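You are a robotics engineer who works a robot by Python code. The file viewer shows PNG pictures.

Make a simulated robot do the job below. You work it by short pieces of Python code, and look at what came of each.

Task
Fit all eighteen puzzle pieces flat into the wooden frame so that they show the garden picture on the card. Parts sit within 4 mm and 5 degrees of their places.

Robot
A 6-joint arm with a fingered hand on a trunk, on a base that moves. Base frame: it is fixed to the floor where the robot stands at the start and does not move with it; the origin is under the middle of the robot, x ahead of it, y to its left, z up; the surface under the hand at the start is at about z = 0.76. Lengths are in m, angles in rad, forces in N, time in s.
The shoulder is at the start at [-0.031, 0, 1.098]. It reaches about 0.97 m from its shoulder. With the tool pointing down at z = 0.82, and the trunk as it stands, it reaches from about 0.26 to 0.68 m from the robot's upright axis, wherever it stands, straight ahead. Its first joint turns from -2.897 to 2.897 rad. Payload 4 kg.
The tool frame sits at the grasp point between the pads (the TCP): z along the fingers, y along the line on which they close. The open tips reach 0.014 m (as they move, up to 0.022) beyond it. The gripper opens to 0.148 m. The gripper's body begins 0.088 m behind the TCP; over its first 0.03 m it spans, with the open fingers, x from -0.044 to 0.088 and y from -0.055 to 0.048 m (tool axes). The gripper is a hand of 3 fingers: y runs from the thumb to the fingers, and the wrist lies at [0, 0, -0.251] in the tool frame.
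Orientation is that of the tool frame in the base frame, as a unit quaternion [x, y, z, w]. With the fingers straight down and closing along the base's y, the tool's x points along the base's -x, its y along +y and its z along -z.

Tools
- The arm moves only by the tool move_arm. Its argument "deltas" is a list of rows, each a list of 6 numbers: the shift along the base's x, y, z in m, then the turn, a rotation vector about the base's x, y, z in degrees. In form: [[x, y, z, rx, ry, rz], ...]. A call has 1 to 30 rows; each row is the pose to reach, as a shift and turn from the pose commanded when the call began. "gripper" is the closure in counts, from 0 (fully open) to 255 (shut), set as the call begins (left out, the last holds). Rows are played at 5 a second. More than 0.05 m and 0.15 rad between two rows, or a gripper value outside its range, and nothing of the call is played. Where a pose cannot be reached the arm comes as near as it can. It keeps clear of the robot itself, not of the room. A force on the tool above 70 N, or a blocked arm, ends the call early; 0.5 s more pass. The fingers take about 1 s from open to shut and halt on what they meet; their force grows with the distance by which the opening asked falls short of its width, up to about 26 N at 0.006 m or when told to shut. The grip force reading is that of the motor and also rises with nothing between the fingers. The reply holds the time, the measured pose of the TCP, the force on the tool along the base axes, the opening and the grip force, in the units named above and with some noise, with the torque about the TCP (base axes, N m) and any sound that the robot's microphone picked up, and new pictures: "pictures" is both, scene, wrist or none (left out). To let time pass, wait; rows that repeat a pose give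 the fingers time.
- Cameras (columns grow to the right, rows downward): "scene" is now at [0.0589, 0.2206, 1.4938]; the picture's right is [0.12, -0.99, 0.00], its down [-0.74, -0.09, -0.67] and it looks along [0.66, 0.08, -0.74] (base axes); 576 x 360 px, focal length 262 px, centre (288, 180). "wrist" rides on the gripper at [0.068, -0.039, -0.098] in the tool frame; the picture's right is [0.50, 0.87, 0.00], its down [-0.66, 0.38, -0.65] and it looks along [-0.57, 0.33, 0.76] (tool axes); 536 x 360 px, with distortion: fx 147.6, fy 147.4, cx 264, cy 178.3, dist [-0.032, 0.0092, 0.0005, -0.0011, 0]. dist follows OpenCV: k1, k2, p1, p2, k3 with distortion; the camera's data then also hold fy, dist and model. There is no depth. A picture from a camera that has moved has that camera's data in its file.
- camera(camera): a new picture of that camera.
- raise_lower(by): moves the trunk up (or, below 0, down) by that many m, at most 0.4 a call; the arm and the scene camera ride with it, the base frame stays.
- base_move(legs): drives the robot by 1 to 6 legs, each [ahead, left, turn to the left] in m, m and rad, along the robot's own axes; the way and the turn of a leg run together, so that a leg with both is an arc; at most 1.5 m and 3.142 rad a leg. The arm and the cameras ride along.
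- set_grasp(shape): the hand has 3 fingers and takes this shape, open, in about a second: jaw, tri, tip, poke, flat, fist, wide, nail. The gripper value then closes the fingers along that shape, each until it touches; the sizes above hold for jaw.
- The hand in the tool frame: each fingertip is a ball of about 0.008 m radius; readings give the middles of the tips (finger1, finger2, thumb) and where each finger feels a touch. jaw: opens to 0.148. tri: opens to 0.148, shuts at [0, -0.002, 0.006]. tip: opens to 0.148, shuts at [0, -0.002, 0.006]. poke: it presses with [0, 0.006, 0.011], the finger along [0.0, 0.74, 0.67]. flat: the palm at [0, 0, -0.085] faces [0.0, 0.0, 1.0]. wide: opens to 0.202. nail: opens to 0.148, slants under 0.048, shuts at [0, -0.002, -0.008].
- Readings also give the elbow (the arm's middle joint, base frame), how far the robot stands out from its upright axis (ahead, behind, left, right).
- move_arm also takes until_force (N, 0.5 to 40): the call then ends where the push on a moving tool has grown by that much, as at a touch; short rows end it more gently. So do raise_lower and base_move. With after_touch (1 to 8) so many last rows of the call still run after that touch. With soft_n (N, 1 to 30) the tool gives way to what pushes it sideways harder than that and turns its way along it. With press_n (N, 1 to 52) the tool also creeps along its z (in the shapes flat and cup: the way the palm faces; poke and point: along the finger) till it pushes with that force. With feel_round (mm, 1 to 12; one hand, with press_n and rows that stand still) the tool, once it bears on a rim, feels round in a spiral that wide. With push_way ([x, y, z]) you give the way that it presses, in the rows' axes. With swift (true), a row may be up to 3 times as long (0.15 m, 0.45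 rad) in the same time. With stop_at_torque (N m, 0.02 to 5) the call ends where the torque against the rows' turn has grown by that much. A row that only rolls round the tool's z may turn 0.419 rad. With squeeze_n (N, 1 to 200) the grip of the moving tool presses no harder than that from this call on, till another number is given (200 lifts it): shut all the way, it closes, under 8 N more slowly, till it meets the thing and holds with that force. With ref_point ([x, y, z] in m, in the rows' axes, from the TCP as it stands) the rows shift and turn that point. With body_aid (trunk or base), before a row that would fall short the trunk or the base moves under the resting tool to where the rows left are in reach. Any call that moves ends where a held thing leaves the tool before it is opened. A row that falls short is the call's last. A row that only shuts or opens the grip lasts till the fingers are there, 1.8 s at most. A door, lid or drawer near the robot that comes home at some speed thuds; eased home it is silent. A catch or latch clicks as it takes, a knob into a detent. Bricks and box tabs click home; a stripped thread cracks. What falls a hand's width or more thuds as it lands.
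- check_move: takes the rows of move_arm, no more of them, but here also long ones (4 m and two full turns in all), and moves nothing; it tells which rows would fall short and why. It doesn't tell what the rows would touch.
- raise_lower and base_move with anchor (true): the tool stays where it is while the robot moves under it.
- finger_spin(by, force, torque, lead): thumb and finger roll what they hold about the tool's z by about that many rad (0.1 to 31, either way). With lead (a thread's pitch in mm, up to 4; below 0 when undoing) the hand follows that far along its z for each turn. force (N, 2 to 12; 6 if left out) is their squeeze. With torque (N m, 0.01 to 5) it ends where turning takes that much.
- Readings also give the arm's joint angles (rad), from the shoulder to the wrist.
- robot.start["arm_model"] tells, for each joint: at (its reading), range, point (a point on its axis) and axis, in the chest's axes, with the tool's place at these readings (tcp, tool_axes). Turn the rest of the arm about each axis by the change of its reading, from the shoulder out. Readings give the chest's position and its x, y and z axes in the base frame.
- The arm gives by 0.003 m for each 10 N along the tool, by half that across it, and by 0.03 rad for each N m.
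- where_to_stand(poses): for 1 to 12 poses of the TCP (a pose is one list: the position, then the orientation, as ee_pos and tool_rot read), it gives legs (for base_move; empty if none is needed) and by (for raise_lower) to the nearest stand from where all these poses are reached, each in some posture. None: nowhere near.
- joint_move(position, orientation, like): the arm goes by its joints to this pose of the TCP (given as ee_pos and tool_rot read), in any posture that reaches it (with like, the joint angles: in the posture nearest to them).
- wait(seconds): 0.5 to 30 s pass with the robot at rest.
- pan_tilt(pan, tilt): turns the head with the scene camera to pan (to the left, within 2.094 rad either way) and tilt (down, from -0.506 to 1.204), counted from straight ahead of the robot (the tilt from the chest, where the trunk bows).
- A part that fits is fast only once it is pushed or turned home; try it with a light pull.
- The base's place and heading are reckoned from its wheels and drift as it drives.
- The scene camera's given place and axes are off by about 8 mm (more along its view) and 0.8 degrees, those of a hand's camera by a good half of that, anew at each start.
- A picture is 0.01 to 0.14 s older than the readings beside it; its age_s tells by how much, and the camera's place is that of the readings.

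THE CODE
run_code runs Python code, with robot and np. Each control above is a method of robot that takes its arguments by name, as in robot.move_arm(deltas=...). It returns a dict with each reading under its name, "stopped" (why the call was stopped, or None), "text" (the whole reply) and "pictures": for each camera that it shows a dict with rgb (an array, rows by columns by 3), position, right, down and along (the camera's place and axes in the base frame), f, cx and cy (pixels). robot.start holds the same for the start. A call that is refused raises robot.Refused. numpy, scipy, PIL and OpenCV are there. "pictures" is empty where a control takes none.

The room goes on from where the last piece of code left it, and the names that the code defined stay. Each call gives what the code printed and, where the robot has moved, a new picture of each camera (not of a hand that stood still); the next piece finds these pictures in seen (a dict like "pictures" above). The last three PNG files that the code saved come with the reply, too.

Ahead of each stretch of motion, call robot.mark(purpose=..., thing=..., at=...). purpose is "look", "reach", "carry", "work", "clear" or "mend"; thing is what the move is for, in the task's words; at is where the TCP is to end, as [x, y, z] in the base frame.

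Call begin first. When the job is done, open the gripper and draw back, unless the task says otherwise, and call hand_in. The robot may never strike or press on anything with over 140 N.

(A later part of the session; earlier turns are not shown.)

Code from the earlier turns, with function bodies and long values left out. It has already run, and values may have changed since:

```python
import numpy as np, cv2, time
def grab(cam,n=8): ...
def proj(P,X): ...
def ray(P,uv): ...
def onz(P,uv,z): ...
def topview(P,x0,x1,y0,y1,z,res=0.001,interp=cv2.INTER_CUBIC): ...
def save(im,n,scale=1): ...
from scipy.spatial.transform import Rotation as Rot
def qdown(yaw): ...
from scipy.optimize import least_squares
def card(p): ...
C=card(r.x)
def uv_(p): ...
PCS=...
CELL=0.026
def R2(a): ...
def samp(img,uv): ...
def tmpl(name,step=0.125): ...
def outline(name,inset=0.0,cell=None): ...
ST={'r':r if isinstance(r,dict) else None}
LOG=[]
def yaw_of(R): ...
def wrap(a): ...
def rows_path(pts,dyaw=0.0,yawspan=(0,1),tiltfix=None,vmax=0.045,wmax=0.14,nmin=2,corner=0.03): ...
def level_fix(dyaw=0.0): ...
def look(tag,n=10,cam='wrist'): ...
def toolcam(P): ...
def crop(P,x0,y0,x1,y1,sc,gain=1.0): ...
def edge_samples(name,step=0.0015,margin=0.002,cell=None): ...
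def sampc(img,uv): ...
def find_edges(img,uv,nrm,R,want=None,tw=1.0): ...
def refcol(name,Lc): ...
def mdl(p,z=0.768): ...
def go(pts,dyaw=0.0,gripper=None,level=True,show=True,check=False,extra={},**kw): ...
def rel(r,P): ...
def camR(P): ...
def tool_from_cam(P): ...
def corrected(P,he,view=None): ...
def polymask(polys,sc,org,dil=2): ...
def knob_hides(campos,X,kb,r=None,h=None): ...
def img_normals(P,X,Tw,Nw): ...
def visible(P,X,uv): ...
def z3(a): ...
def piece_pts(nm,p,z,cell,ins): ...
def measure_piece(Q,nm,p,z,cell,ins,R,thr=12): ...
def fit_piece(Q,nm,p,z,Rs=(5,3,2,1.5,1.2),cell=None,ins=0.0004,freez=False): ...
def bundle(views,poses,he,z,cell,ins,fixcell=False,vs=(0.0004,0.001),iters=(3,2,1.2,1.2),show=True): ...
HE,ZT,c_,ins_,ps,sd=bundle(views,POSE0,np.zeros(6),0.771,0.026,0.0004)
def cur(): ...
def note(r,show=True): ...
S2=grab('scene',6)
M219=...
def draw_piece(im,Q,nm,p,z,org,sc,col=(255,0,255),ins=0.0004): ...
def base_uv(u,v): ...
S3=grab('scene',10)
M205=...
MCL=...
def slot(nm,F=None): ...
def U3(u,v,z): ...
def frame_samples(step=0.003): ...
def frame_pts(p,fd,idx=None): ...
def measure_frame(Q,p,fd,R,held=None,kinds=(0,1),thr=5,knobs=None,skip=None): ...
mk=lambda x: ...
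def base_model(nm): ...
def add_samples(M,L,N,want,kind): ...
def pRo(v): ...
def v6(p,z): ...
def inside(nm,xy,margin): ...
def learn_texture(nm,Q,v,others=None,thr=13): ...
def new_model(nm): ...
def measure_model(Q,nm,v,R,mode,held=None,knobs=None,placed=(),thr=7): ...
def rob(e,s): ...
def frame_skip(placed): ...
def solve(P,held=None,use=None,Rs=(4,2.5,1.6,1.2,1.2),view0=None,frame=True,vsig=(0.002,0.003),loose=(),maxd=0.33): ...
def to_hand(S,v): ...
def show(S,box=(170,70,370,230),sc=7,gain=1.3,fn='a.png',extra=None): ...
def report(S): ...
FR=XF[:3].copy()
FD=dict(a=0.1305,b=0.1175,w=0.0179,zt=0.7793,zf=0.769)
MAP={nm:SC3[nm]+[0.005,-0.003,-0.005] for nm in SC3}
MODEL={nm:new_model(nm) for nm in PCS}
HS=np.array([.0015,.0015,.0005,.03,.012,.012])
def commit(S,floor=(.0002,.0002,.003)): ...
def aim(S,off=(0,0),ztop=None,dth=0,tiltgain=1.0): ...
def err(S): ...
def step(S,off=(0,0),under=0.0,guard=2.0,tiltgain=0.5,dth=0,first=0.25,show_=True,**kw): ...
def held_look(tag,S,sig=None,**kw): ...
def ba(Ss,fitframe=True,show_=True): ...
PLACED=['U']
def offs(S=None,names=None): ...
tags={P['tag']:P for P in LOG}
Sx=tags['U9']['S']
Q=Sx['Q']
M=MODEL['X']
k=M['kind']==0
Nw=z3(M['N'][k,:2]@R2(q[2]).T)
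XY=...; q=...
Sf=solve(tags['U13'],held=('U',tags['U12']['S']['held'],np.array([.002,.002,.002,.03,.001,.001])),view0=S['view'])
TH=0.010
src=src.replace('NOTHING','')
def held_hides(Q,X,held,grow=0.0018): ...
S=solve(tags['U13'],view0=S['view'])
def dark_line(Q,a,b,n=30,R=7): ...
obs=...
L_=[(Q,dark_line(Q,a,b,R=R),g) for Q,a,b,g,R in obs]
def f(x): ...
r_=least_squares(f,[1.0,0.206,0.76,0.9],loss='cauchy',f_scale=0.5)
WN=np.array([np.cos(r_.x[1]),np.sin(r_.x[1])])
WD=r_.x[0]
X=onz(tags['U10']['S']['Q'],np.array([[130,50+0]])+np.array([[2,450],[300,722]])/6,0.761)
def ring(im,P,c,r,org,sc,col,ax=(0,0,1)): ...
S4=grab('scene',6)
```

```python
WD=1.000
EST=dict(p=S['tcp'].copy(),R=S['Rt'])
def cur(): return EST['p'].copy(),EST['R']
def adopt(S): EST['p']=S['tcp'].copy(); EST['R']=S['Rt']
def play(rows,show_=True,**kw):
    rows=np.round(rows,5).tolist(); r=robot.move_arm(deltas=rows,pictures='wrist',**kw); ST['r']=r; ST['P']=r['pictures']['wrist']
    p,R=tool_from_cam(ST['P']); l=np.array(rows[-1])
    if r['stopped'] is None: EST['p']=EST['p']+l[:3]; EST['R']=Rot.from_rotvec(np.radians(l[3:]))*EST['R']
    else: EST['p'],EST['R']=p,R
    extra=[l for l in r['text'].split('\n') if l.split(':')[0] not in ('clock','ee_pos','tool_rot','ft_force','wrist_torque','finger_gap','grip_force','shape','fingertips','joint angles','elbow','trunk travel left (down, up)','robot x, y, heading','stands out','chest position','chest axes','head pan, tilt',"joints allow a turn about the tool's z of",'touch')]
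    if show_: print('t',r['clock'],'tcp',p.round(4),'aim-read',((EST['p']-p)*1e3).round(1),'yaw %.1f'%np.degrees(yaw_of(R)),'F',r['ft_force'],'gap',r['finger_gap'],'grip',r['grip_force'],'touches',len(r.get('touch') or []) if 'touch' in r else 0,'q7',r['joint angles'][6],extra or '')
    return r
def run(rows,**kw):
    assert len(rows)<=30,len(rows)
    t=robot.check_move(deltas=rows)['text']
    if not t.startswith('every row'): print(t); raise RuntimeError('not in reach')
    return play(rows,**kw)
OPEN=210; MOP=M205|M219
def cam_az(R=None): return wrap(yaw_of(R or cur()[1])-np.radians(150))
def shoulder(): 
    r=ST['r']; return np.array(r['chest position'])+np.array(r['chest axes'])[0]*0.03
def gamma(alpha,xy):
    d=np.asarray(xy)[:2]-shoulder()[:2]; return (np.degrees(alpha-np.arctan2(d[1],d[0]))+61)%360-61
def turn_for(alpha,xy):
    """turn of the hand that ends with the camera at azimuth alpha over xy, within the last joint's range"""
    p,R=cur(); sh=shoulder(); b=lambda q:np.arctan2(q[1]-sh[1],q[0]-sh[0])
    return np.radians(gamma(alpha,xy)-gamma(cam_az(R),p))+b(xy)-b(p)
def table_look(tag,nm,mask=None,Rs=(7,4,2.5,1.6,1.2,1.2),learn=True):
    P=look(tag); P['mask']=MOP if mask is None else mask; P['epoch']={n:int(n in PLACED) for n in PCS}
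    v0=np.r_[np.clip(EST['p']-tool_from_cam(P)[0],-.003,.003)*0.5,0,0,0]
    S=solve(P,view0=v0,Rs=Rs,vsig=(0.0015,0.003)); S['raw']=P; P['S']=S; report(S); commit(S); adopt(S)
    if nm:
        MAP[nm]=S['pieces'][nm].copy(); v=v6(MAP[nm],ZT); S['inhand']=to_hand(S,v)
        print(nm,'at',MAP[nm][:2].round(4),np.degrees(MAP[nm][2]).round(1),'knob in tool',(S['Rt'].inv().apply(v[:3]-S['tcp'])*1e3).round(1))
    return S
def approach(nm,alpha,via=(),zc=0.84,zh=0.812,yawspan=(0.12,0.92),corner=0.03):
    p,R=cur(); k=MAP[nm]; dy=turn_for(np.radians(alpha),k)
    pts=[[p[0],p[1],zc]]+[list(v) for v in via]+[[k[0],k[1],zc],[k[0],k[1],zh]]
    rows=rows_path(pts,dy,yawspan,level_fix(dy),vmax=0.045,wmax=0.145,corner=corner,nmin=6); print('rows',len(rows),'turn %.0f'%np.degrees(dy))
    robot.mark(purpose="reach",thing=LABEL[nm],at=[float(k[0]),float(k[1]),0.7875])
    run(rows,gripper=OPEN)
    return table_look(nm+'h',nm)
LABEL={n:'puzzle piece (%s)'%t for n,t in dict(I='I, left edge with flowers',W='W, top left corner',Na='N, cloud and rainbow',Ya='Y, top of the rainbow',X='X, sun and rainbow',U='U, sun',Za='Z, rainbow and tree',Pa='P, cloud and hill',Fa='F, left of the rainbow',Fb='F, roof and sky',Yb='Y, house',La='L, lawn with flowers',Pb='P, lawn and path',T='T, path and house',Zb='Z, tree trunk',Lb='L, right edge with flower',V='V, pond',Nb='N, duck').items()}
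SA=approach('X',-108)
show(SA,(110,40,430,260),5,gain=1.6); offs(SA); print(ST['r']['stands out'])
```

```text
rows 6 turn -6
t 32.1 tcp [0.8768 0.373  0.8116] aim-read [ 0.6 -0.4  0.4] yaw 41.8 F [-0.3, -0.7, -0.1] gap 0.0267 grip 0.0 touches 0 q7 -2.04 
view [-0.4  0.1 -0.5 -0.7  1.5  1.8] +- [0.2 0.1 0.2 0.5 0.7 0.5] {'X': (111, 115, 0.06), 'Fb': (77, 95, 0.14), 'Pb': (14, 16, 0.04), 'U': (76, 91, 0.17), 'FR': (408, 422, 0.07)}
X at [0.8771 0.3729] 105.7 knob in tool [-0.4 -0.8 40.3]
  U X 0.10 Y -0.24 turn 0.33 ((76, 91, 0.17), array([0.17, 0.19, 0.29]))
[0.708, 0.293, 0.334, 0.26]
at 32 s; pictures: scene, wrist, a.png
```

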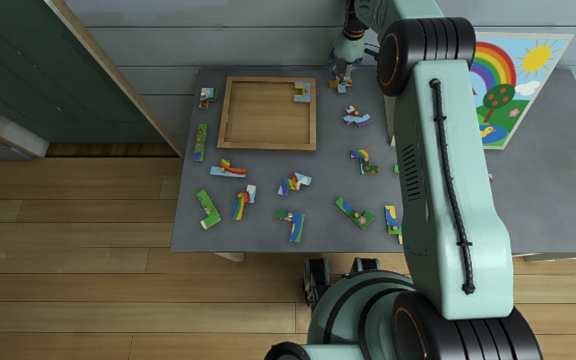

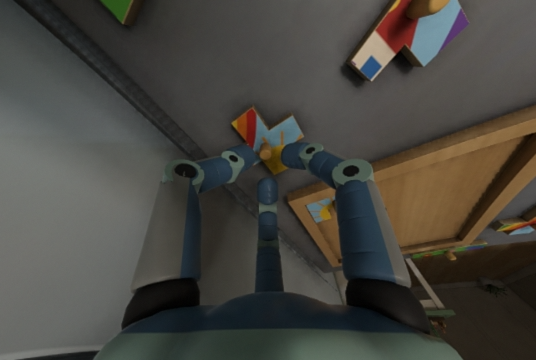

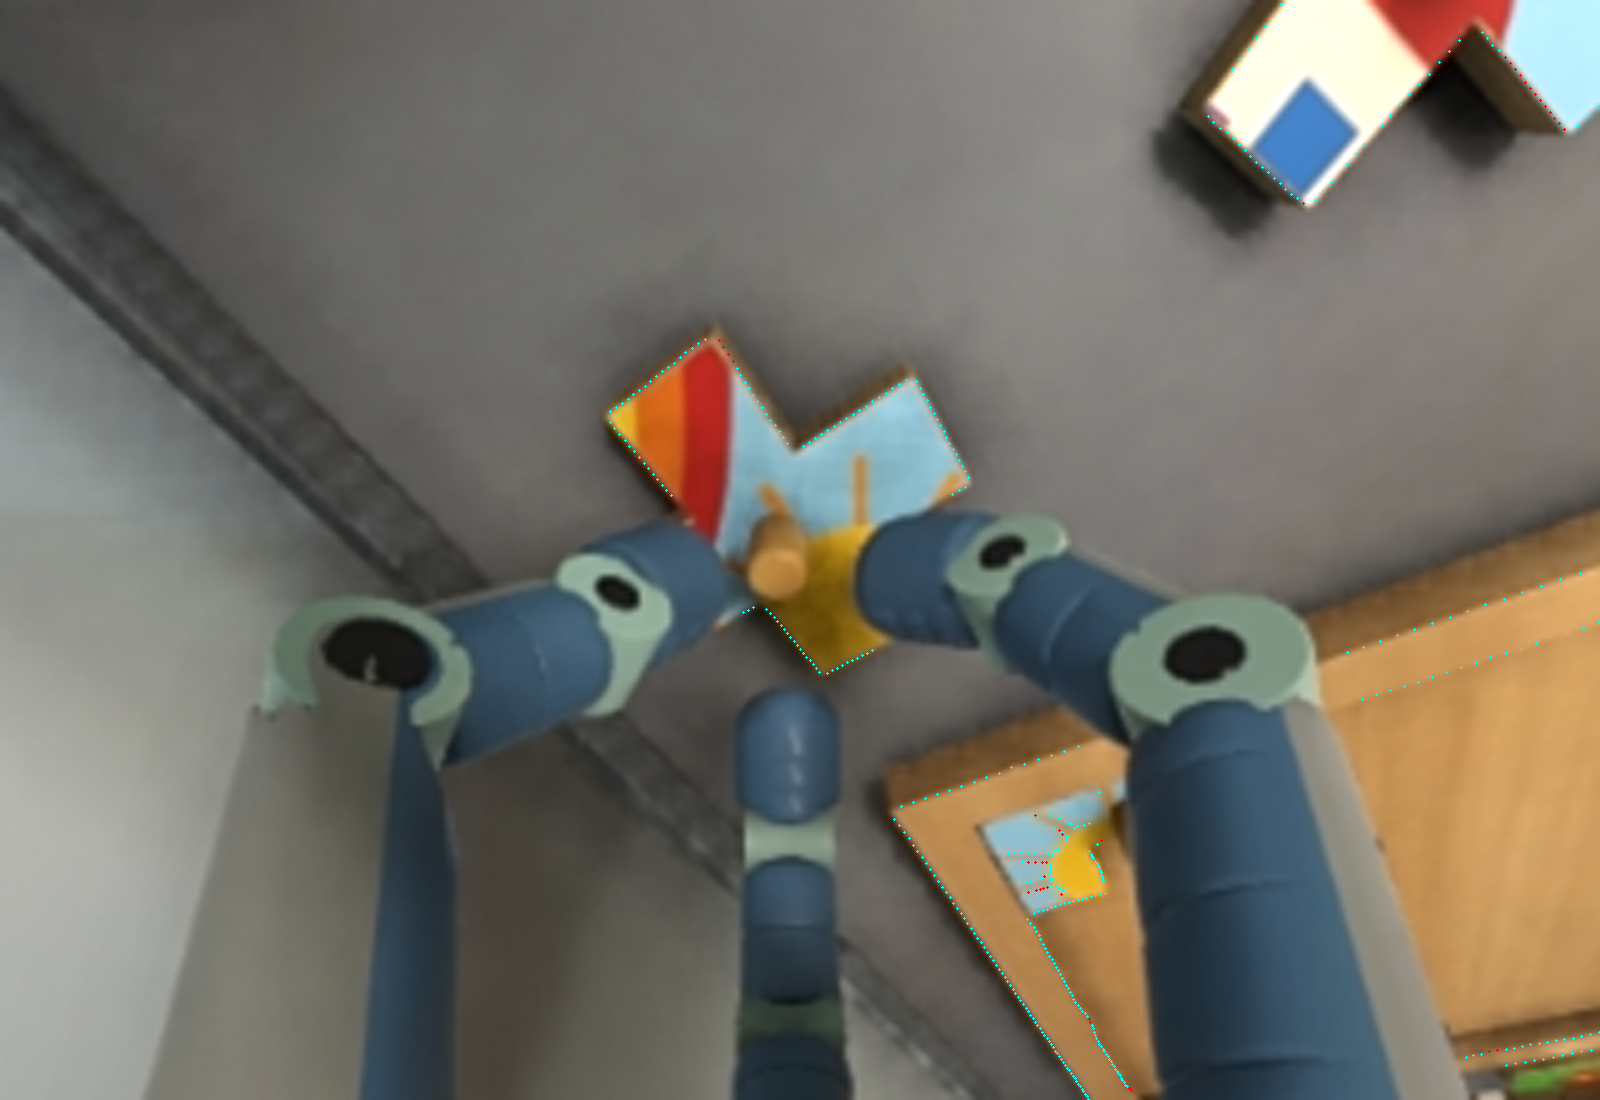

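```python
GC=np.array([0.0005,0.0012,0.0158])
def learn(nm,S):
    others=np.array([np.r_[MAP[n][:2],S['zz'][n]] for n in MAP if n!=nm and np.linalg.norm(MAP[n][:2]-MAP[nm][:2])<0.12])
    return learn_texture(nm,S['Q'],v6(S['pieces'][nm],S['zz'][nm]),others)
def grasp(nm,SA,sq=5):
    p,R=cur(); d=np.r_[MAP[nm][:2],ZT]-R.apply(GC)-p; tf=np.degrees(level_fix())*0.7
    assert np.linalg.norm(d[:2])<0.006,d
    play([[d[0],d[1],d[2]*.35,*tf],[d[0],d[1],d[2]*.8,*tf],[*d,*tf]])
    SB=table_look(nm+'g',nm,Rs=(4,2.5,1.6,1.2,1.2))
    kt=SB['Rt'].inv().apply(np.r_[MAP[nm][:2],ZT]-SB['tcp'])
    assert np.linalg.norm(kt[:2]-GC[:2])<0.003 and 0.0135<kt[2]<0.0185,kt
    print('learned',learn(nm,SB),learn(nm,SA))
    r=play([[0,0,0,0,0,0]],gripper=255,squeeze_n=sq)
    P=look(nm+'c'); P['mask']=MCL; P['epoch']={n:int(n in PLACED) for n in PCS}
    S=solve(P,held=(nm,SB['inhand'],HS*[1,1,.6,1,.6,.6]),view0=SB['view'],vsig=(.0002,.0005),Rs=(2.5,1.6,1.2,1.2)); S['raw']=P; P['S']=S; report(S)
    assert 0.004<r['finger_gap']<0.012 and r['grip_force']>3
    return S
SG=grasp('X',SA); show(SG,(190,90,350,220),8,gain=1.6)
```

```text
t 33.2 tcp [0.8771 0.3713 0.7897] aim-read [ 1.2  1.  -3. ] yaw 41.9 F [-0.5, 0.0, -0.5] gap 0.0267 grip 0.0 touches 0 q7 -2.044 
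view [ 1.5  0.3 -1.8  1.1  3.3  0.5] +- [0.1 0.2 0.1 0.6 0.7 0.6] {'X': (96, 101, 0.08), 'Fb': (78, 83, 0.14), 'U': (46, 64, 0.21), 'FR': (311, 311, 0.06)}
X at [0.877 0.373] 105.7 knob in tool [ 0.4  2.1 16.9]
learned 38 31
t 34.5 tcp [0.879  0.3709 0.7891] aim-read [-0.3  0.7 -1.3] yaw 41.9 F [-0.4, -0.5, 0.2] gap 0.0098 grip 4.6 touches 3 q7 -2.044 ['mean force: [0.2, 0.23, 0.26]']
view [ 0.2  0.6 -2.4 -0.4  2.1  1.2] +- [0.1 0.1 0.1 0.4 0.4 0.4] {'X': (143, 152, 0.15), 'Fb': (80, 83, 0.15), 'U': (35, 49, 0.21), 'FR': (288, 289, 0.15)}
held [ -0.34   1.62 -16.  ] [65.27  0.28  0.37] +- [0.1  0.09 0.18] [0.19 0.25 0.29]
at 35 s; pictures: scene, wrist, a.png
```

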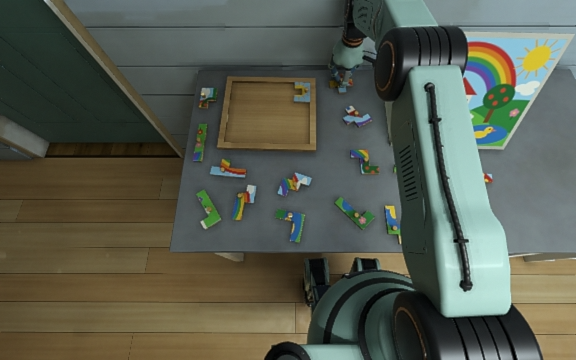

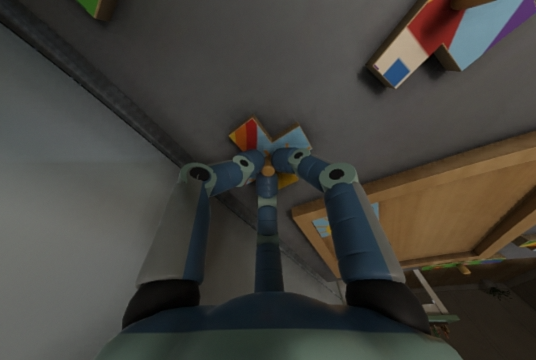

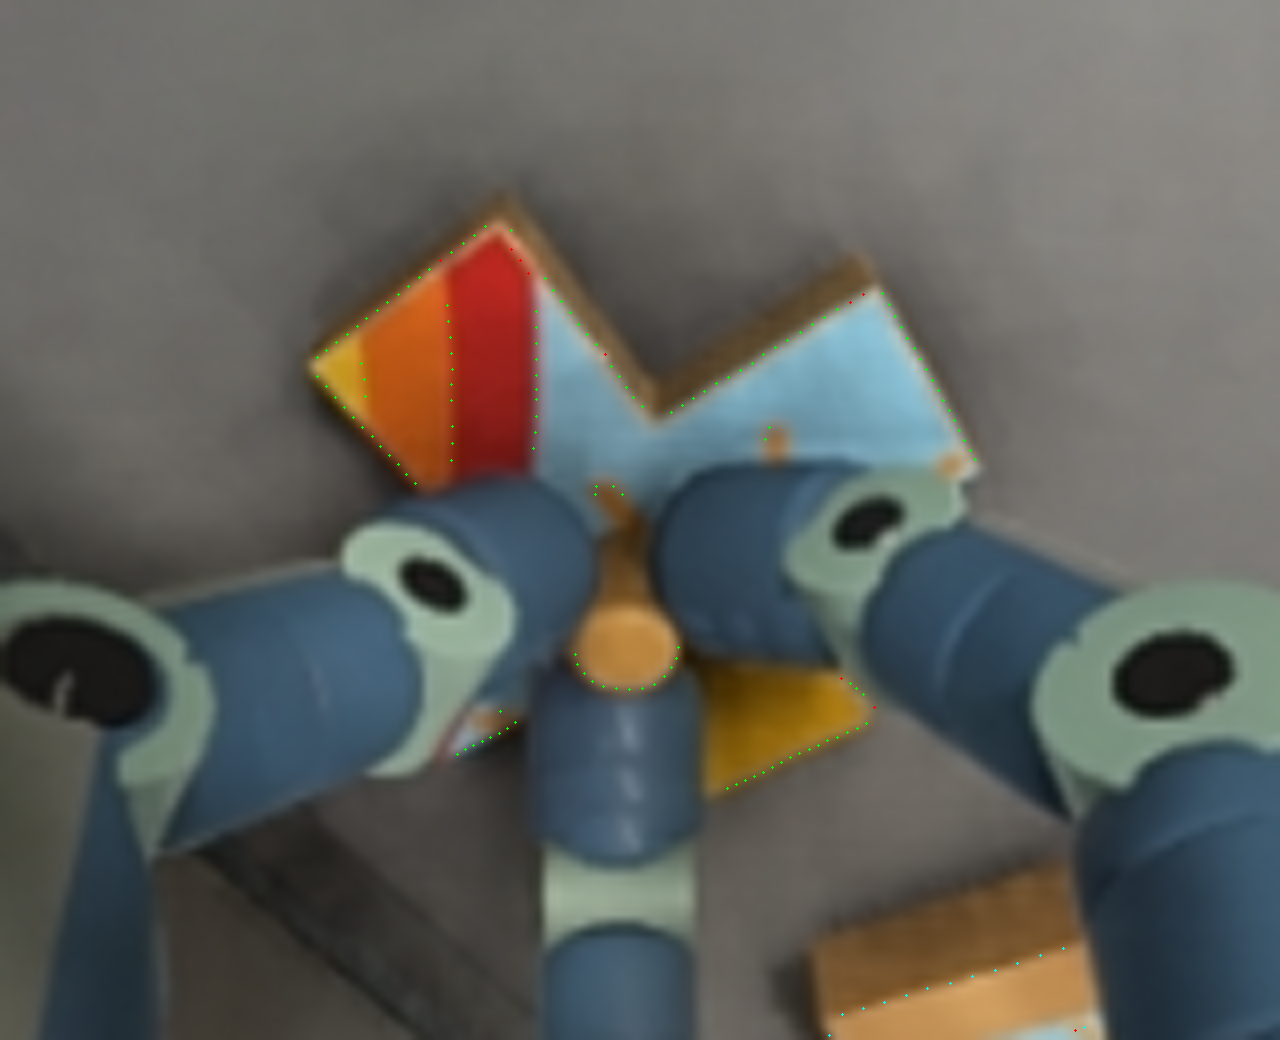

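```python
from scipy.interpolate import PchipInterpolator
HP=[([0.073,-0.042,-0.103],0.021),([0,0,-0.11],0.052),([0,0,-0.16],0.038),([0,0,-0.2],0.045),([0,0,-0.251],0.056)]
for a in np.radians([30,150,270]):
    for r_,z_,rr in[(0.020,0.006,0.009),(0.036,-0.010,0.011),(0.056,-0.040,0.013),(0.05,-0.065,0.013),(0.042,-0.09,0.013)]: HP.append(([r_*np.cos(a),r_*np.sin(a),z_],rr))
HPX=np.array([h[0] for h in HP]); HPR=np.array([h[1] for h in HP])
CARD=C+[0.002,-0.003,0]
def card_dist(X):
    o=CARD[3]; e1=CARD[2]-o; e2=CARD[0]-o; d=X-o
    a=np.clip(d@e1/(e1@e1),0,1); b=np.clip(d@e2/(e2@e2),0,1); return np.linalg.norm(d-a[:,None]*e1-b[:,None]*e2,axis=1)
def clearance(rows,held=None):
    p,R=cur(); w=[];c=[]
    for l in rows:
        l=np.array(l); D=Rot.from_rotvec(np.radians(l[3:])); X=p+l[:3]+(D*R).apply(HPX); rr=HPR
        if held is not None:
            Rp,o=pRo(held['hw']); Y=z3(outline(held['hname']))@Rp.T+o; X=np.r_[X,p+l[:3]+D.apply(Y-p)]; rr=np.r_[HPR,np.zeros(len(Y))]
        w.append((WD-X[:,:2]@WN-rr).min()); c.append((card_dist(X)-rr).min())
    return np.array(w),np.array(c)
def ease(t,a):
    t=np.clip(t,0,1); v=1/(1-a); return np.where(t<a,v*t*t/(2*a),np.where(t>1-a,1-v*(1-t)**2/(2*a),v*(t-a/2)))
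def rows_timed(keys,dyaw=0.0,w=None,tilt=None):
    """keys: (row, place); the turn runs from row w[0] to w[1]"""
    p,R=cur(); ks=[0]+[k for k,_ in keys]; Pp=np.array([p]+[np.array(q,float) for _,q in keys]); n=int(ks[-1]); t=np.arange(1,n+1)
    Pp=PchipInterpolator([-1]+ks+[n+1],np.r_[Pp[:1],Pp,Pp[-1:]])(t); w=w or (0,n); e=ease((t-w[0])/(w[1]-w[0]),min(0.3,1.5/(w[1]-w[0])))
    Rs=Rot.from_rotvec(np.outer(e,np.zeros(3) if tilt is None else tilt))*Rot.from_rotvec(np.outer(e*dyaw,[0,0,1]))
    rows=np.c_[Pp-p,np.degrees(Rs.as_rotvec())]
    st=np.linalg.norm(np.diff(np.r_[np.zeros((1,3)),rows[:,:3]],axis=0),axis=1).max(); an=np.abs(np.diff(np.r_[0,e*dyaw])).max()
    assert st<0.0495 and an<0.149,(st,an)
    return rows.round(5).tolist()
def view_guess(P):
    p,R=tool_from_cam(P); return np.r_[EST['p']-p,(EST['R']*R.inv()).as_rotvec()]
def held_look(tag,S,sig=None,Rs=(4,2.5,1.6,1.2,1.2),**kw):
    P=look(tag); P['mask']=MCL; P['epoch']={n:int(n in PLACED) for n in PCS}
    S2=solve(P,held=(S['hname'],S['held'],HS if sig is None else sig),view0=view_guess(P)*0.7,Rs=Rs,**kw); S2['raw']=P; P['S']=S2; report(S2); S2['err']=err(S2); adopt(S2); return S2
P=tags_c=LOG[-1]; Sg=LOG[-2]['S']; adopt(Sg)
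SG=solve(P,held=('X',Sg['inhand'],HS*[1,1,.6,1,.6,.6]),view0=view_guess(P),vsig=(.0004,.001),Rs=(2.5,1.6,1.2,1.2)); SG['raw']=P; P['S']=SG; report(SG); adopt(SG)
def carry_target(S,off,under=0.0135,tiltgain=0.5):
    d,D=aim(S,off,FD['zf']+TH+under,0,tiltgain); p,R=cur(); end=S['tcp']+d
    dy=turn_for(cam_az(D*R),end); tilt=(D*Rot.from_euler('z',-dy)).as_rotvec(); return end,dy,tilt
end,dy,tilt=carry_target(SG,(-0.0015,0)); p,R=cur(); print(end,np.degrees(dy),tilt)
a=uv_(p); b=uv_(end)
rows=rows_timed([(2,p+[-0.008,0,0.022]),(5,U3(0.52,a[1]+0.02,0.84)),(14,U3(0.50,(a[1]+b[1])/2,0.845)),(24,[end[0]-0.004,end[1],0.84]),(27,[end[0],end[1],0.828]),(29,end)],dy,(2,26),tilt)
print(np.round(clearance(rows,SG),3))
robot.mark(purpose="carry",thing=LABEL['X'],at=[float(end[0]),float(end[1]),0.795])
assert clearance(rows,SG)[0].min()>0.006
run(rows)
S=held_look('X1',SG); offs(S); show(S,(150,60,390,240),7,gain=1.5)
```

```text
view [-0.3  0.8 -2.1 -0.3 -0.   1.4] +- [0.1 0.2 0.1 0.5 0.6 0.5] {'X': (143, 152, 0.15), 'Fb': (77, 83, 0.17), 'U': (37, 50, 0.18), 'FR': (292, 294, 0.07)}
held [ -0.34   1.62 -16.  ] [65.27  0.28  0.37] +- [0.1  0.09 0.18] [0.19 0.25 0.29]
[0.80028738 0.53320568 0.80830758] -186.9028637611791 [ 0.00148301  0.0013213  -0.00000583]
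[[0.011 0.016 0.028 0.045 0.057 0.057 0.058 0.059 0.061 0.062 0.065 0.067 0.07  0.073 0.074 0.072 0.069 0.066 0.063 0.059 0.052 0.046 0.042 0.04  0.039 0.034 0.033 0.033 0.033]
 [0.101 0.092 0.082 0.077 0.084 0.098 0.115 0.134 0.139 0.145 0.155 0.165 0.173 0.181 0.19  0.2   0.211 0.223 0.234 0.245 0.252 0.258 0.262 0.265 0.267 0.266 0.265 0.264 0.263]]
would fall short: row 25, 26, 27, 28, 29 (row 25: joint 6 at its end (1 is at the shoulder); short by 0.001 m and 1.815 rad; another posture of the arm reaches the last pose; with body_aid the robot looks for a place from which the rows are in reach)
fingertips at the last pose, as now bent (base frame): [[0.813, 0.535, 0.803], [0.796, 0.524, 0.803], [0.794, 0.544, 0.804]]
Traceback (most recent call last):
  File "code40", line 46, in <module>
    run(rows)
    ~~~^^^^^^
  File "code38", line 17, in run
    if not t.startswith('every row'): print(t); raise RuntimeError('not in reach')
                                                ^^^^^^^^^^^^^^^^^^^^^^^^^^^^^^^^^^
RuntimeError: not in reach
at 35 s; pictures: scene, wrist
```

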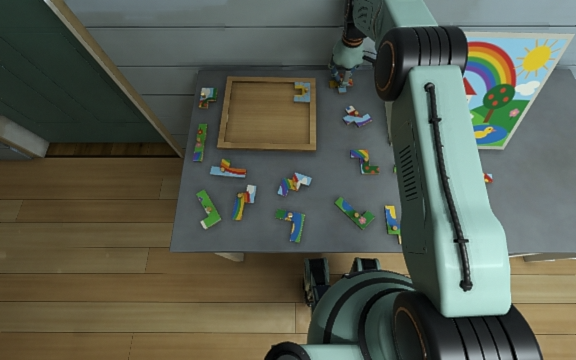

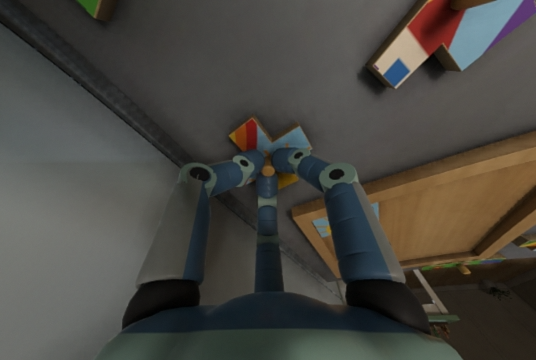

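```python
def unwrap_rows(rows,dyaw):
    rows=np.array(rows,float); v=rows[:,3:]; m=np.linalg.norm(v,axis=1); k=(v[:,2]*dyaw<0)&(m>60)
    rows[k,3:]=v[k]*(1-360/m[k])[:,None]; return rows.round(5).tolist()
_rt=rows_timed; _rp=rows_path
def rows_timed(keys,dyaw=0.0,w=None,tilt=None): return unwrap_rows(_rt(keys,dyaw,w,tilt),dyaw)
def rows_path(pts,dyaw=0.0,*a,**k): return unwrap_rows(_rp(pts,dyaw,*a,**k),dyaw)
rows=rows_timed([(2,p+[-0.008,0,0.022]),(5,U3(0.52,a[1]+0.02,0.84)),(14,U3(0.50,(a[1]+b[1])/2,0.845)),(24,[end[0]-0.004,end[1],0.84]),(27,[end[0],end[1],0.828]),(29,end)],dy,(2,26),tilt)
print(rows[-6:])
run(rows)
S=held_look('X1',SG); offs(S); show(S,(150,60,390,240),7,gain=1.5)
```

```text
[[-0.08234, 0.16156, 0.05305, -0.10638, 0.12696, -176.51961], [-0.08102, 0.16156, 0.05078, -0.1247, 0.13019, -184.13417], [-0.07924, 0.16156, 0.04653, -0.13184, 0.13114, -186.9031], [-0.07834, 0.16156, 0.04105, -0.13184, 0.13114, -186.9031], [-0.07834, 0.16156, 0.02974, -0.13184, 0.13114, -186.9031], [-0.07834, 0.16156, 0.02136, -0.13184, 0.13114, -186.9031]]
t 40.8 tcp [0.8009 0.5324 0.8092] aim-read [-0.6  0.8 -0.9] yaw -144.8 F [-0.6, -0.7, -0.2] gap 0.0098 grip 5.1 touches 3 q7 1.497 
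view [-1.2  1.5 -1.   0.7  1.   0.3] +- [0.1 0.2 0.2 0.8 1.1 0.8] {'X': (110, 145, 0.12), 'Fb': (102, 125, 0.16), 'U': (15, 21, 0.26), 'FR': (233, 233, 0.07)}
held [ -0.13   1.65 -15.84] [65.61  0.33  1.1 ] +- [0.15 0.11 0.22] [0.24 0.28 0.4 ]
X off its place: X -2.25 Y -0.68 mm, turn 0.42 deg, underside 13.58 mm over the floor, tilt 0.33 -0.68 deg
  U X 0.15 Y 0.09 turn 0.48 ((15, 21, 0.26), array([0.2 , 0.23, 0.34]))
at 41 s; pictures: scene, wrist, a.png
```

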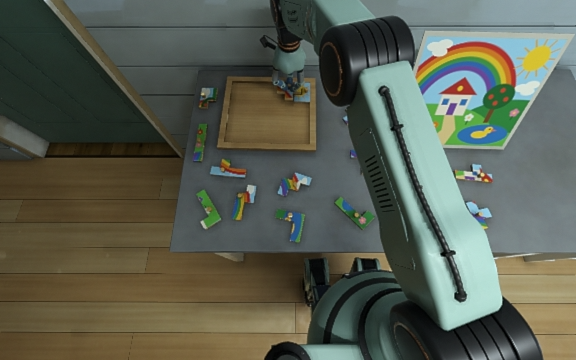

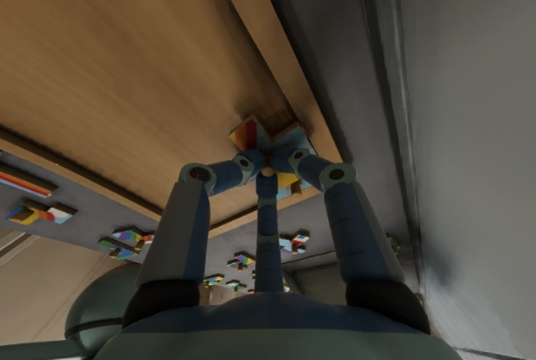

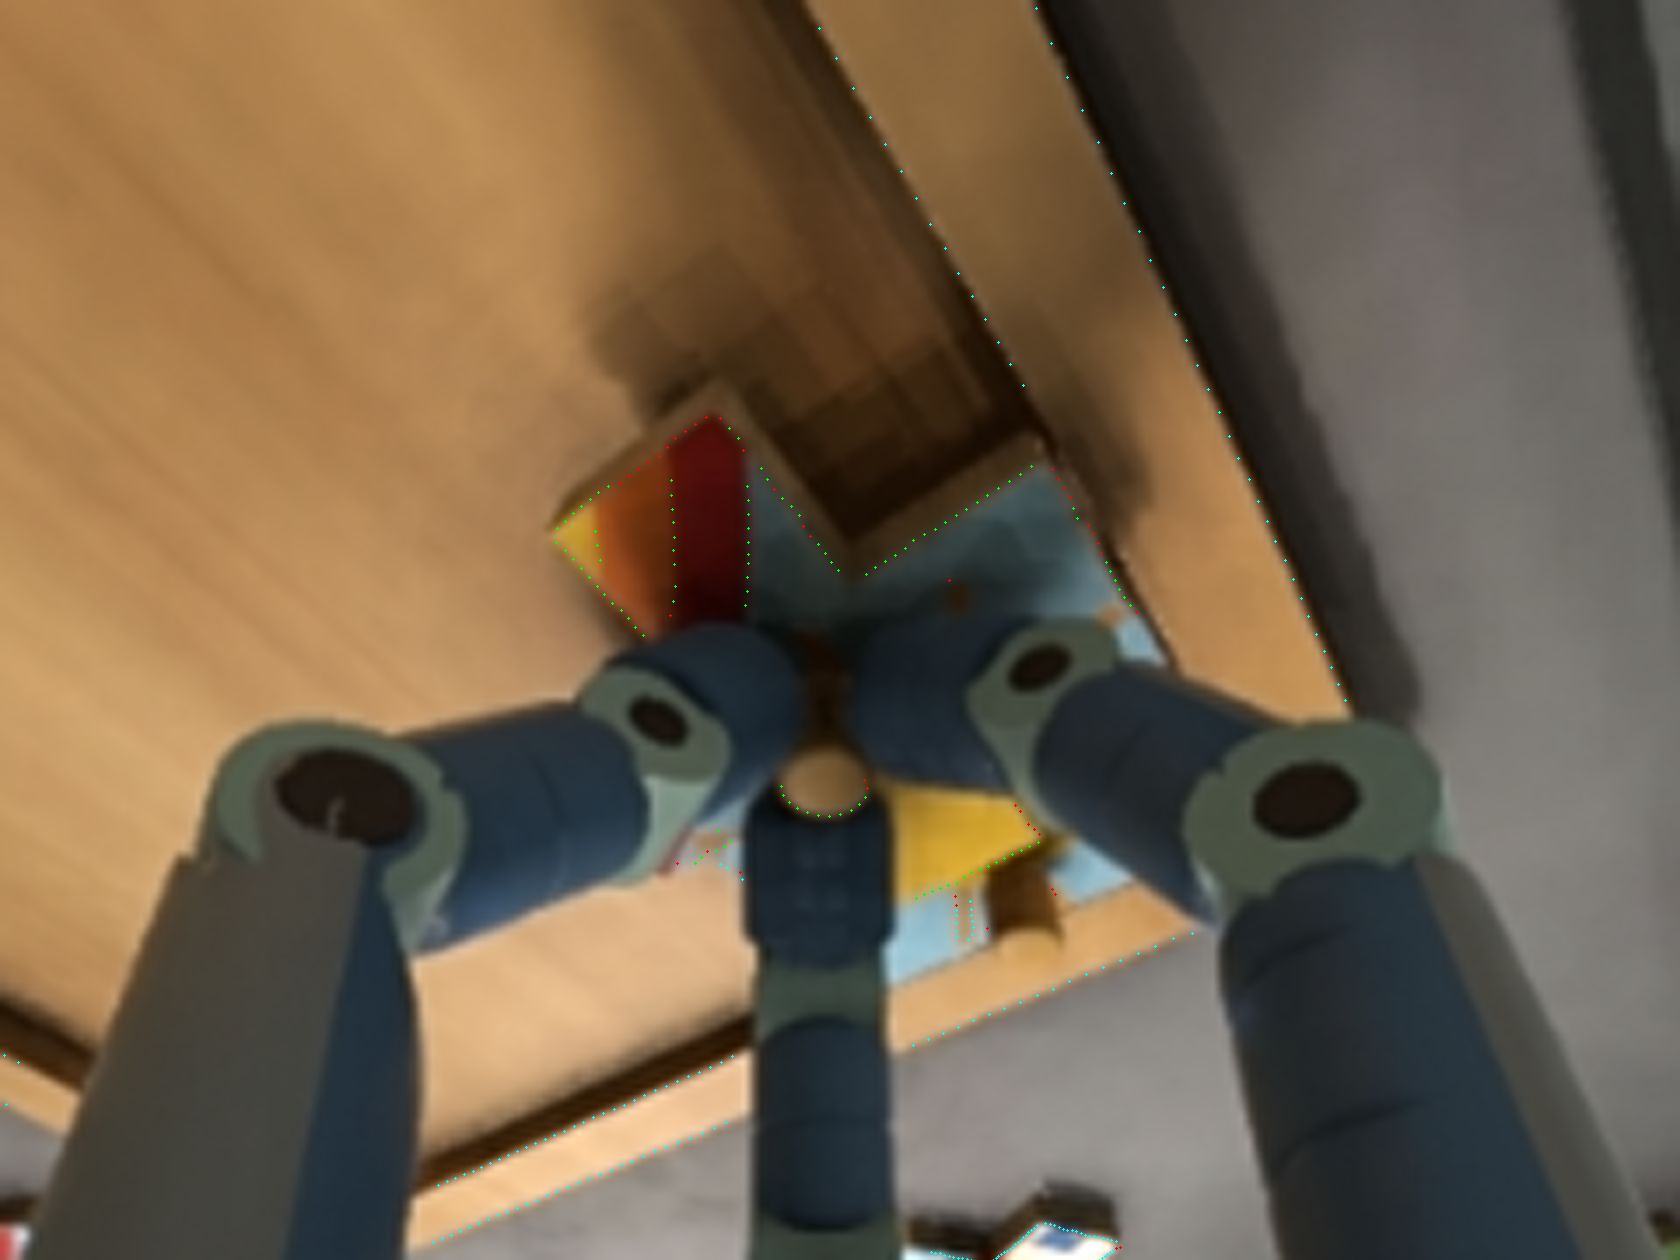

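```python
src=src.replace("x0=np.r_[x0,held[1]]; sg=np.r_[sg,held[2]]","x0=np.r_[x0,held[1],0]; sg=np.r_[sg,held[2],0.0002]")
src=src.replace("Rp,o=pRo(hworld(x)); X=MODEL[n]['L'][i]@Rp.T+o","Rp,o=pRo(hworld(x)); X=(MODEL[n]['L'][i]+x[-1]*MODEL[n]['N'][i]*(MODEL[n]['kind'][i]==0)[:,None])@Rp.T+o")
src=src.replace("out.update(held=x[oh:],hsd=sd[oh:],","out.update(held=x[oh:oh+6],hsd=sd[oh:oh+6],ins=x[-1],")
src=src.replace("np.degrees(S['hsd'][3:]).round(2))","np.degrees(S['hsd'][3:]).round(2),'ins %.2f'%(S['ins']*1e3))")
exec(src)
P=LOG[-1]; S=solve(P,held=('X',SG['held'],HS),view0=S['view']); S['raw']=P; P['S']=S; report(S); err(S); adopt(S)
def step(S,off=(0,0),under=0.0,guard=2.0,tiltgain=0.4,dth=0,first=0.15,**kw):
    d,D=aim(S,off,FD['zf']+TH+under,dth,tiltgain); rv=np.degrees(D.as_rotvec())
    rows=[[d[0],d[1],d[2]*first,*rv],[*d,*rv]]
    print('cmd',(d*1e3).round(2),rv.round(2))
    if guard: kw['until_force']=guard
    return play(rows,**kw)
step(S,(-0.0011,-0.0001),0.003)
S=held_look('X2',S); offs(S); show(S,(170,80,370,230),8,gain=1.8)
```

```text
view [-1.2  1.6 -1.   0.7  1.   0.4] +- [0.1 0.2 0.2 0.8 1.1 0.8] {'X': (116, 146, 0.12), 'Fb': (101, 126, 0.16), 'U': (14, 20, 0.26), 'FR': (233, 233, 0.07)}
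held [ -0.24   1.59 -15.68] [65.63  0.31  0.94] +- [0.2  0.13 0.29] [0.24 0.28 0.43] ins 0.10
X off its place: X -2.37 Y -0.61 mm, turn 0.46 deg, underside 13.75 mm over the floor, tilt 0.25 -0.54 deg
cmd [  0.8   -1.13 -10.75] [-0.1   0.22 -0.46]
t 41.8 tcp [0.8024 0.5314 0.7981] aim-read [-1.9  1.4 -0.6] yaw -145.3 F [0.3, 0.1, 0.2] gap 0.0092 grip 4.8 touches 3 q7 1.503 
view [-1.3  1.4 -0.8  0.7 -0.2  0.5] +- [0.1 0.2 0.2 0.7 1.  0.8] {'X': (130, 147, 0.11), 'Fb': (102, 125, 0.14), 'U': (21, 45, 0.5), 'FR': (224, 224, 0.07)}
held [ -0.15   1.27 -15.86] [65.07 -0.12  0.41] +- [0.17 0.11 0.28] [0.2  0.3  0.38] ins 0.06
X off its place: X -1.20 Y 0.38 mm, turn -0.60 deg, underside 2.61 mm over the floor, tilt 0.29 0.17 deg
  U X 0.26 Y 0.20 turn 0.33 ((21, 45, 0.5), array([0.17, 0.22, 0.29]))
at 42 s; pictures: scene, wrist, a.png
```

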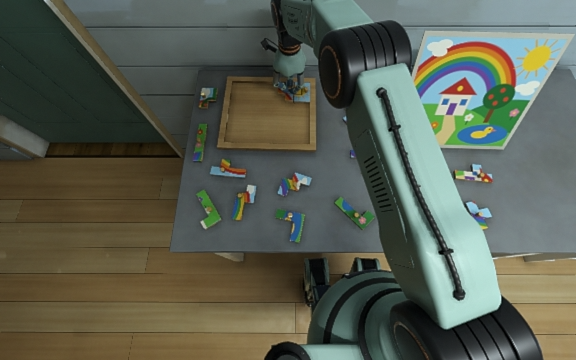

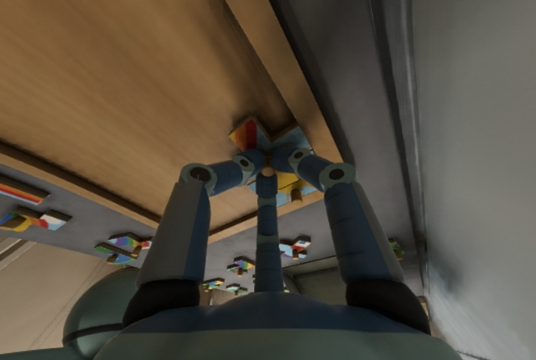

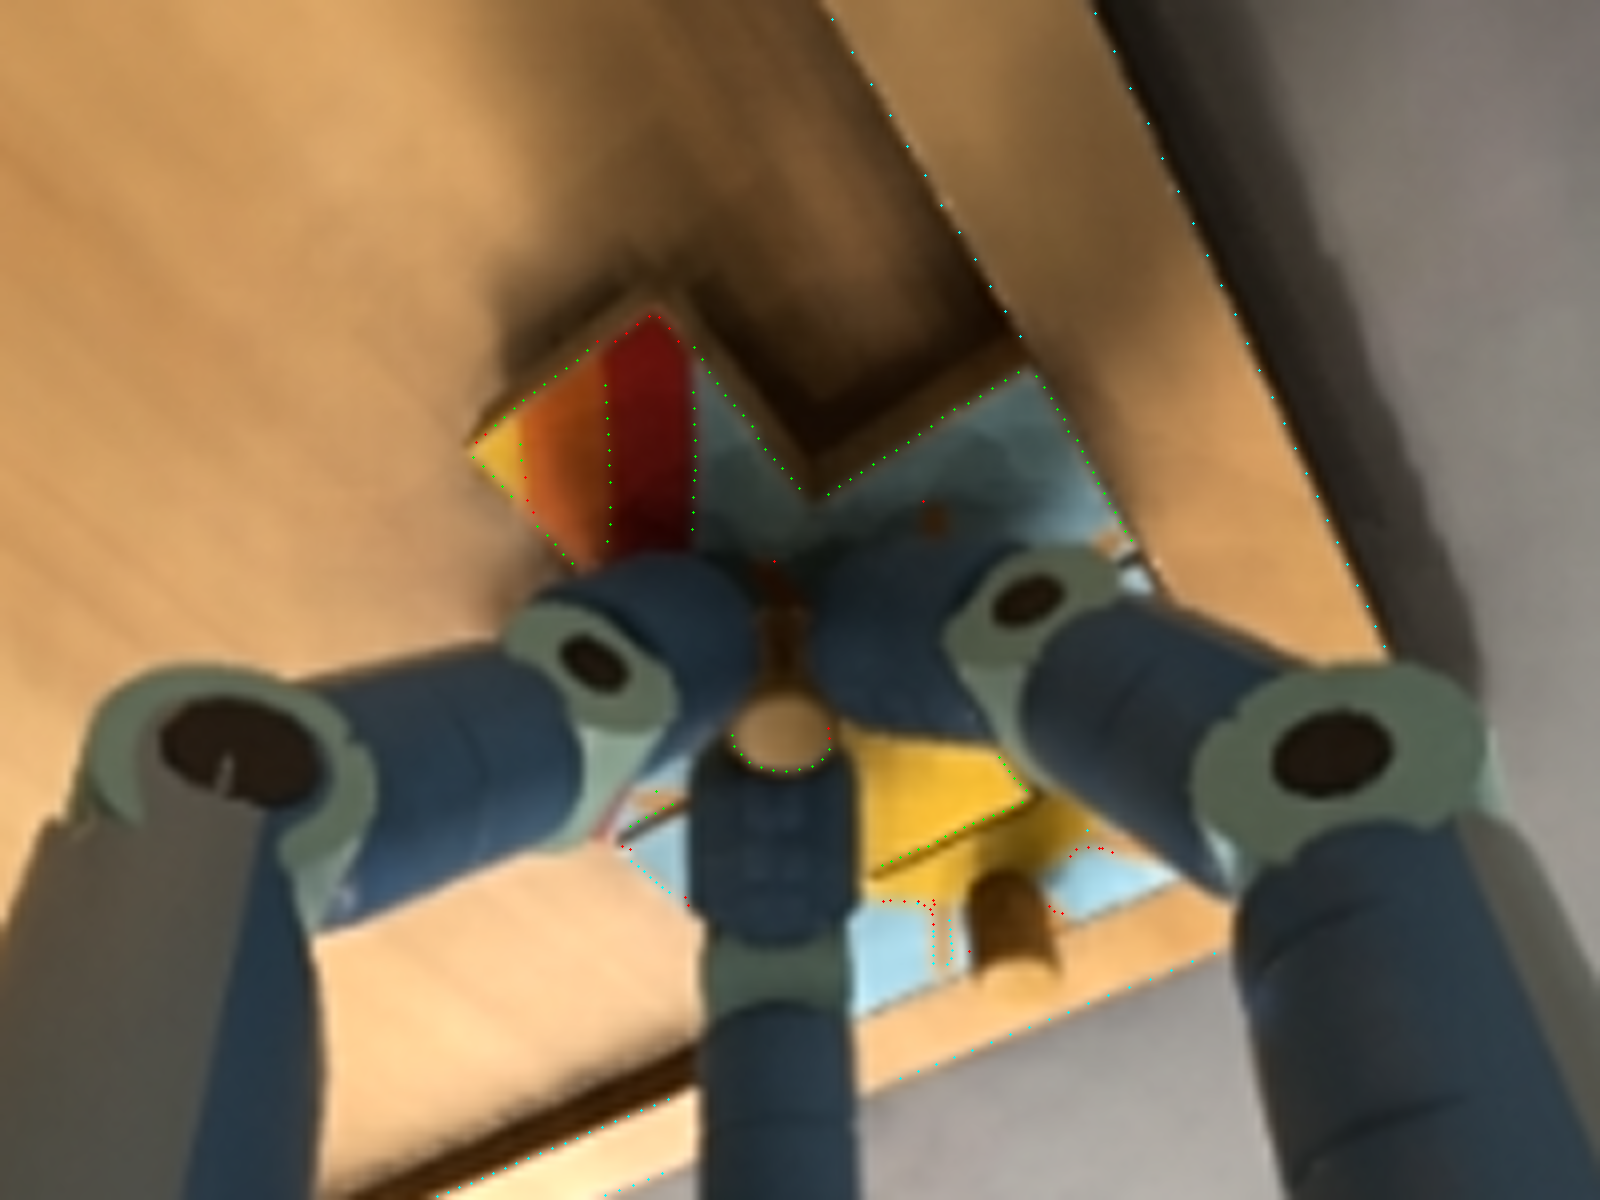

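```python
P=LOG[-1]; S=solve(P,held=('X',S['held'],HS),view0=S['view'],loose=['U']); S['raw']=P; P['S']=S; report(S); offs(S)
def ba(Ss,show_=True,hesig=(.001,.001,1e-5,.003,.003,.003)):
    ep=lambda S,n:S['raw'].get('epoch',{}).get(n,int(S['zz'][n]>0.775))
    init={(m[1],ep(S,m[1])):S['pieces'][m[1]] for S in Ss for m in S['Ms'] if m[0]=='piece'}; keys=sorted(init); kx={k:14+3*i for i,k in enumerate(keys)}
    x0=np.r_[HE,FR,FD['a'],FD['b'],FD['w'],FD['zt'],FD['zf'],np.concatenate([init[k] for k in keys]),np.concatenate([S['view'] for S in Ss])]; o=14+3*len(keys)
    def part(x,j):
        S=Ss[j]; fd=dict(a=x[9],b=x[10],w=x[11],zt=x[12],zf=x[13]); out=[]; Q=corrected(S['raw'],x[:6],x[o+6*j:o+6*j+6])
        for kind,n,a,i,tg,nr in S['Ms']:
            if kind=='held': continue
            if kind=='frame': X=frame_pts(x[6:9],fd,i)
            else:
                a=kx[n,ep(S,n)]; L=MODEL[n]['L'][i]; X=np.c_[L[:,:2]@R2(x[a+2]).T+x[a:a+2],L[:,2]+(x[13]+TH if S['zz'][n]>0.775 else ZT)]
            out.append(((proj(Q,X)-tg)*nr).sum(1))
        return np.concatenate(out)
    def prior(x):
        v=x[o:].reshape(-1,6); return np.r_[(x[:6]-HE)/hesig,(v[:,:3]/0.001).ravel(),(v[:,3:]/0.002).ravel(),(x[9]-x[10]-0.013)/0.0005,(x[13]-FD['zf'])/0.002]
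    x=x0.copy()
    for it in range(6):
        H=np.zeros((len(x),len(x))); g=np.zeros(len(x)); es=[]
        for j,S in enumerate(Ss):
            idx=list(range(14))+[kx[m[1],ep(S,m[1])]+k for m in S['Ms'] if m[0]=='piece' for k in range(3)]+list(range(o+6*j,o+6*j+6))
            e=part(x,j); es.append(e); J=np.stack([(part(x+np.eye(len(x))[k]*1e-6,j)-e)/1e-6 for k in idx],1); w=1/(1+(e/0.25)**2)/0.16
            H[np.ix_(idx,idx)]+=J.T@(J*w[:,None]); g[idx]+=J.T@(w*e)
        e=prior(x); J=np.stack([(prior(x+d*1e-6)-e)/1e-6 for d in np.eye(len(x))],1); H+=J.T@J+np.eye(len(x))*1e2; g+=J.T@e
        x=x-np.linalg.solve(H,g)
    sd=np.sqrt(np.diag(np.linalg.inv(H)))
    if show_:
        print('he',(x[:6]*1e3).round(2),(sd[:6]*1e3).round(2)); print('frame',x[6:9].round(5),'a,b,w,zt,zf',(x[9:14]*1e3).round(2),(sd[9:14]*1e3).round(2),'med',np.median(np.abs(np.concatenate(es))).round(3),'view rms',(x[o:].reshape(-1,6).std(0)*1e3).round(1))
    return x,{k:(x[a:a+3],sd[a:a+3]) for k,a in kx.items()},o
tags={P['tag']:P for P in LOG}
for t in('U9','U10','U11','U12','U13','Xh','Xg','X1'):
    Pp=tags[t]; Pp['S']['raw']=Pp
Ss=[tags[t]['S'] for t in('U9','U10','U11','U13','Xh','Xg','X1','X2')]
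x,pc,o=ba(Ss)
sl=slot('U',x[6:9]); q=pc['U',1][0]; print(R2(-sl[2])@(q[:2]-sl[:2])*1e3,np.degrees(q[2]-sl[2]),pc['U',1][1]*1e3)
```

```text
view [-1.2  1.3 -0.8  1.2 -0.2  0.5] +- [0.1 0.2 0.2 0.7 1.  0.8] {'X': (131, 148, 0.1), 'Fb': (101, 127, 0.15), 'U': (34, 49, 0.15), 'FR': (224, 224, 0.06)}
held [ -0.14   1.26 -15.84] [64.99 -0.29  0.18] +- [0.17 0.11 0.27] [0.19 0.3  0.37] ins 0.07
  U X 2.00 Y -0.14 turn -0.65 ((34, 49, 0.15), array([0.16, 0.29, 0.37]))
he [-2.13 -1.09  0.1  -5.54 -7.35  7.55] [0.43 0.43 0.01 0.72 1.77 2.  ]
frame [ 0.71352  0.57952 -1.39269] a,b,w,zt,zf [130.45 117.96  18.01 778.79 768.97] [0.14 0.09 0.03 0.08 0.12] med 0.082 view rms [0.6 0.7 0.6 0.8 1.  0.8]
[0.83556834 0.19983858] 0.2133527720385149 [0.40713119 0.42062728 3.53884657]
at 42 s; pictures: none, as the robot has not moved
```

```python
def ycc(im): 
    Y=im@[.299,.587,.114]; return np.float32(Y),np.float32(np.stack([(im[...,2]-Y)*.564,(im[...,0]-Y)*.713],-1))
A=[];Bv=[];Wd=[]
for t in('U1','U2','U6','U9','U10','Xh','Xg','X1'):
    im=tags[t]['rgb']; Y,Cc=ycc(im); gx=cv2.Scharr(Y,-1,1,0)/32; gy=cv2.Scharr(Y,-1,0,1)/32; m=np.hypot(gx,gy)
    yy,xx=np.nonzero(m[8:-8,8:-8]>10); yy+=8; xx+=8; nr=np.stack([gx[yy,xx],gy[yy,xx]],-1)/m[yy,xx,None]; uv=np.stack([xx,yy],-1).astype(float)
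    o_=np.arange(-4,4.01,.25); pts=uv[:,None]+o_[None,:,None]*nr[:,None]; py=sampc(Y,pts)[...,0]; pc=sampc(Cc,pts)
    dc=pc[:,-3:].mean(1)-pc[:,:3].mean(1); dyv=py[:,-3:].mean(1)-py[:,:3].mean(1); k=(np.linalg.norm(dc,axis=1)>25)&(dyv>25)
    fy=(py-py[:,:3].mean(1)[:,None])/dyv[:,None]; fc=((pc-pc[:,:3].mean(1)[:,None])*dc[:,None]).sum(-1)/(dc**2).sum(1)[:,None]
    k&=(np.abs(fy[:,:8]).max(1)<0.12)&(np.abs(fy[:,-8:]-1).max(1)<0.12)
    ey=4-fy.mean(1)*8; ec=4-fc.mean(1)*8; k&=np.abs(ey)<0.6
    A.append(np.c_[nr[k],np.ones(k.sum()),((uv[k]-[264,178])*nr[k]).sum(1)/200]); Bv.append((ec-ey)[k]); Wd.append(np.c_[np.diff(fy[k],axis=1).max(1)*4,np.diff(fc[k],axis=1).max(1)*4])
A=np.concatenate(A);Bv=np.concatenate(Bv); r_=least_squares(lambda s:A@s-Bv,np.zeros(4),loss='cauchy',f_scale=.15); print(len(Bv),r_.x.round(3),np.median(np.abs(r_.fun)),np.median(np.concatenate(Wd),0))
Sx=solve(tags['X2'],held=('X',S['held'],HS),view0=S['view'])
def ex(im,org,sc):
    for nm,v in[('U',v6(MAP['U'],FD['zf']+TH))]:
        Rp,o=pRo(v); M=MODEL[nm]
        for t in proj(Sx['Q'],M['L']@Rp.T+o): cv2.circle(im,tuple(((t+.5-org)*sc).astype(int).tolist()),2,(255,0,255),-1)
show(Sx,(235,140,335,215),16,gain=1.3,extra=ex)
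```

```text
4979 [-0.033  0.068  0.066  0.135] 0.23638958962564735 [0.62173486 0.3588984 ]
at 42 s; pictures: a.png
```

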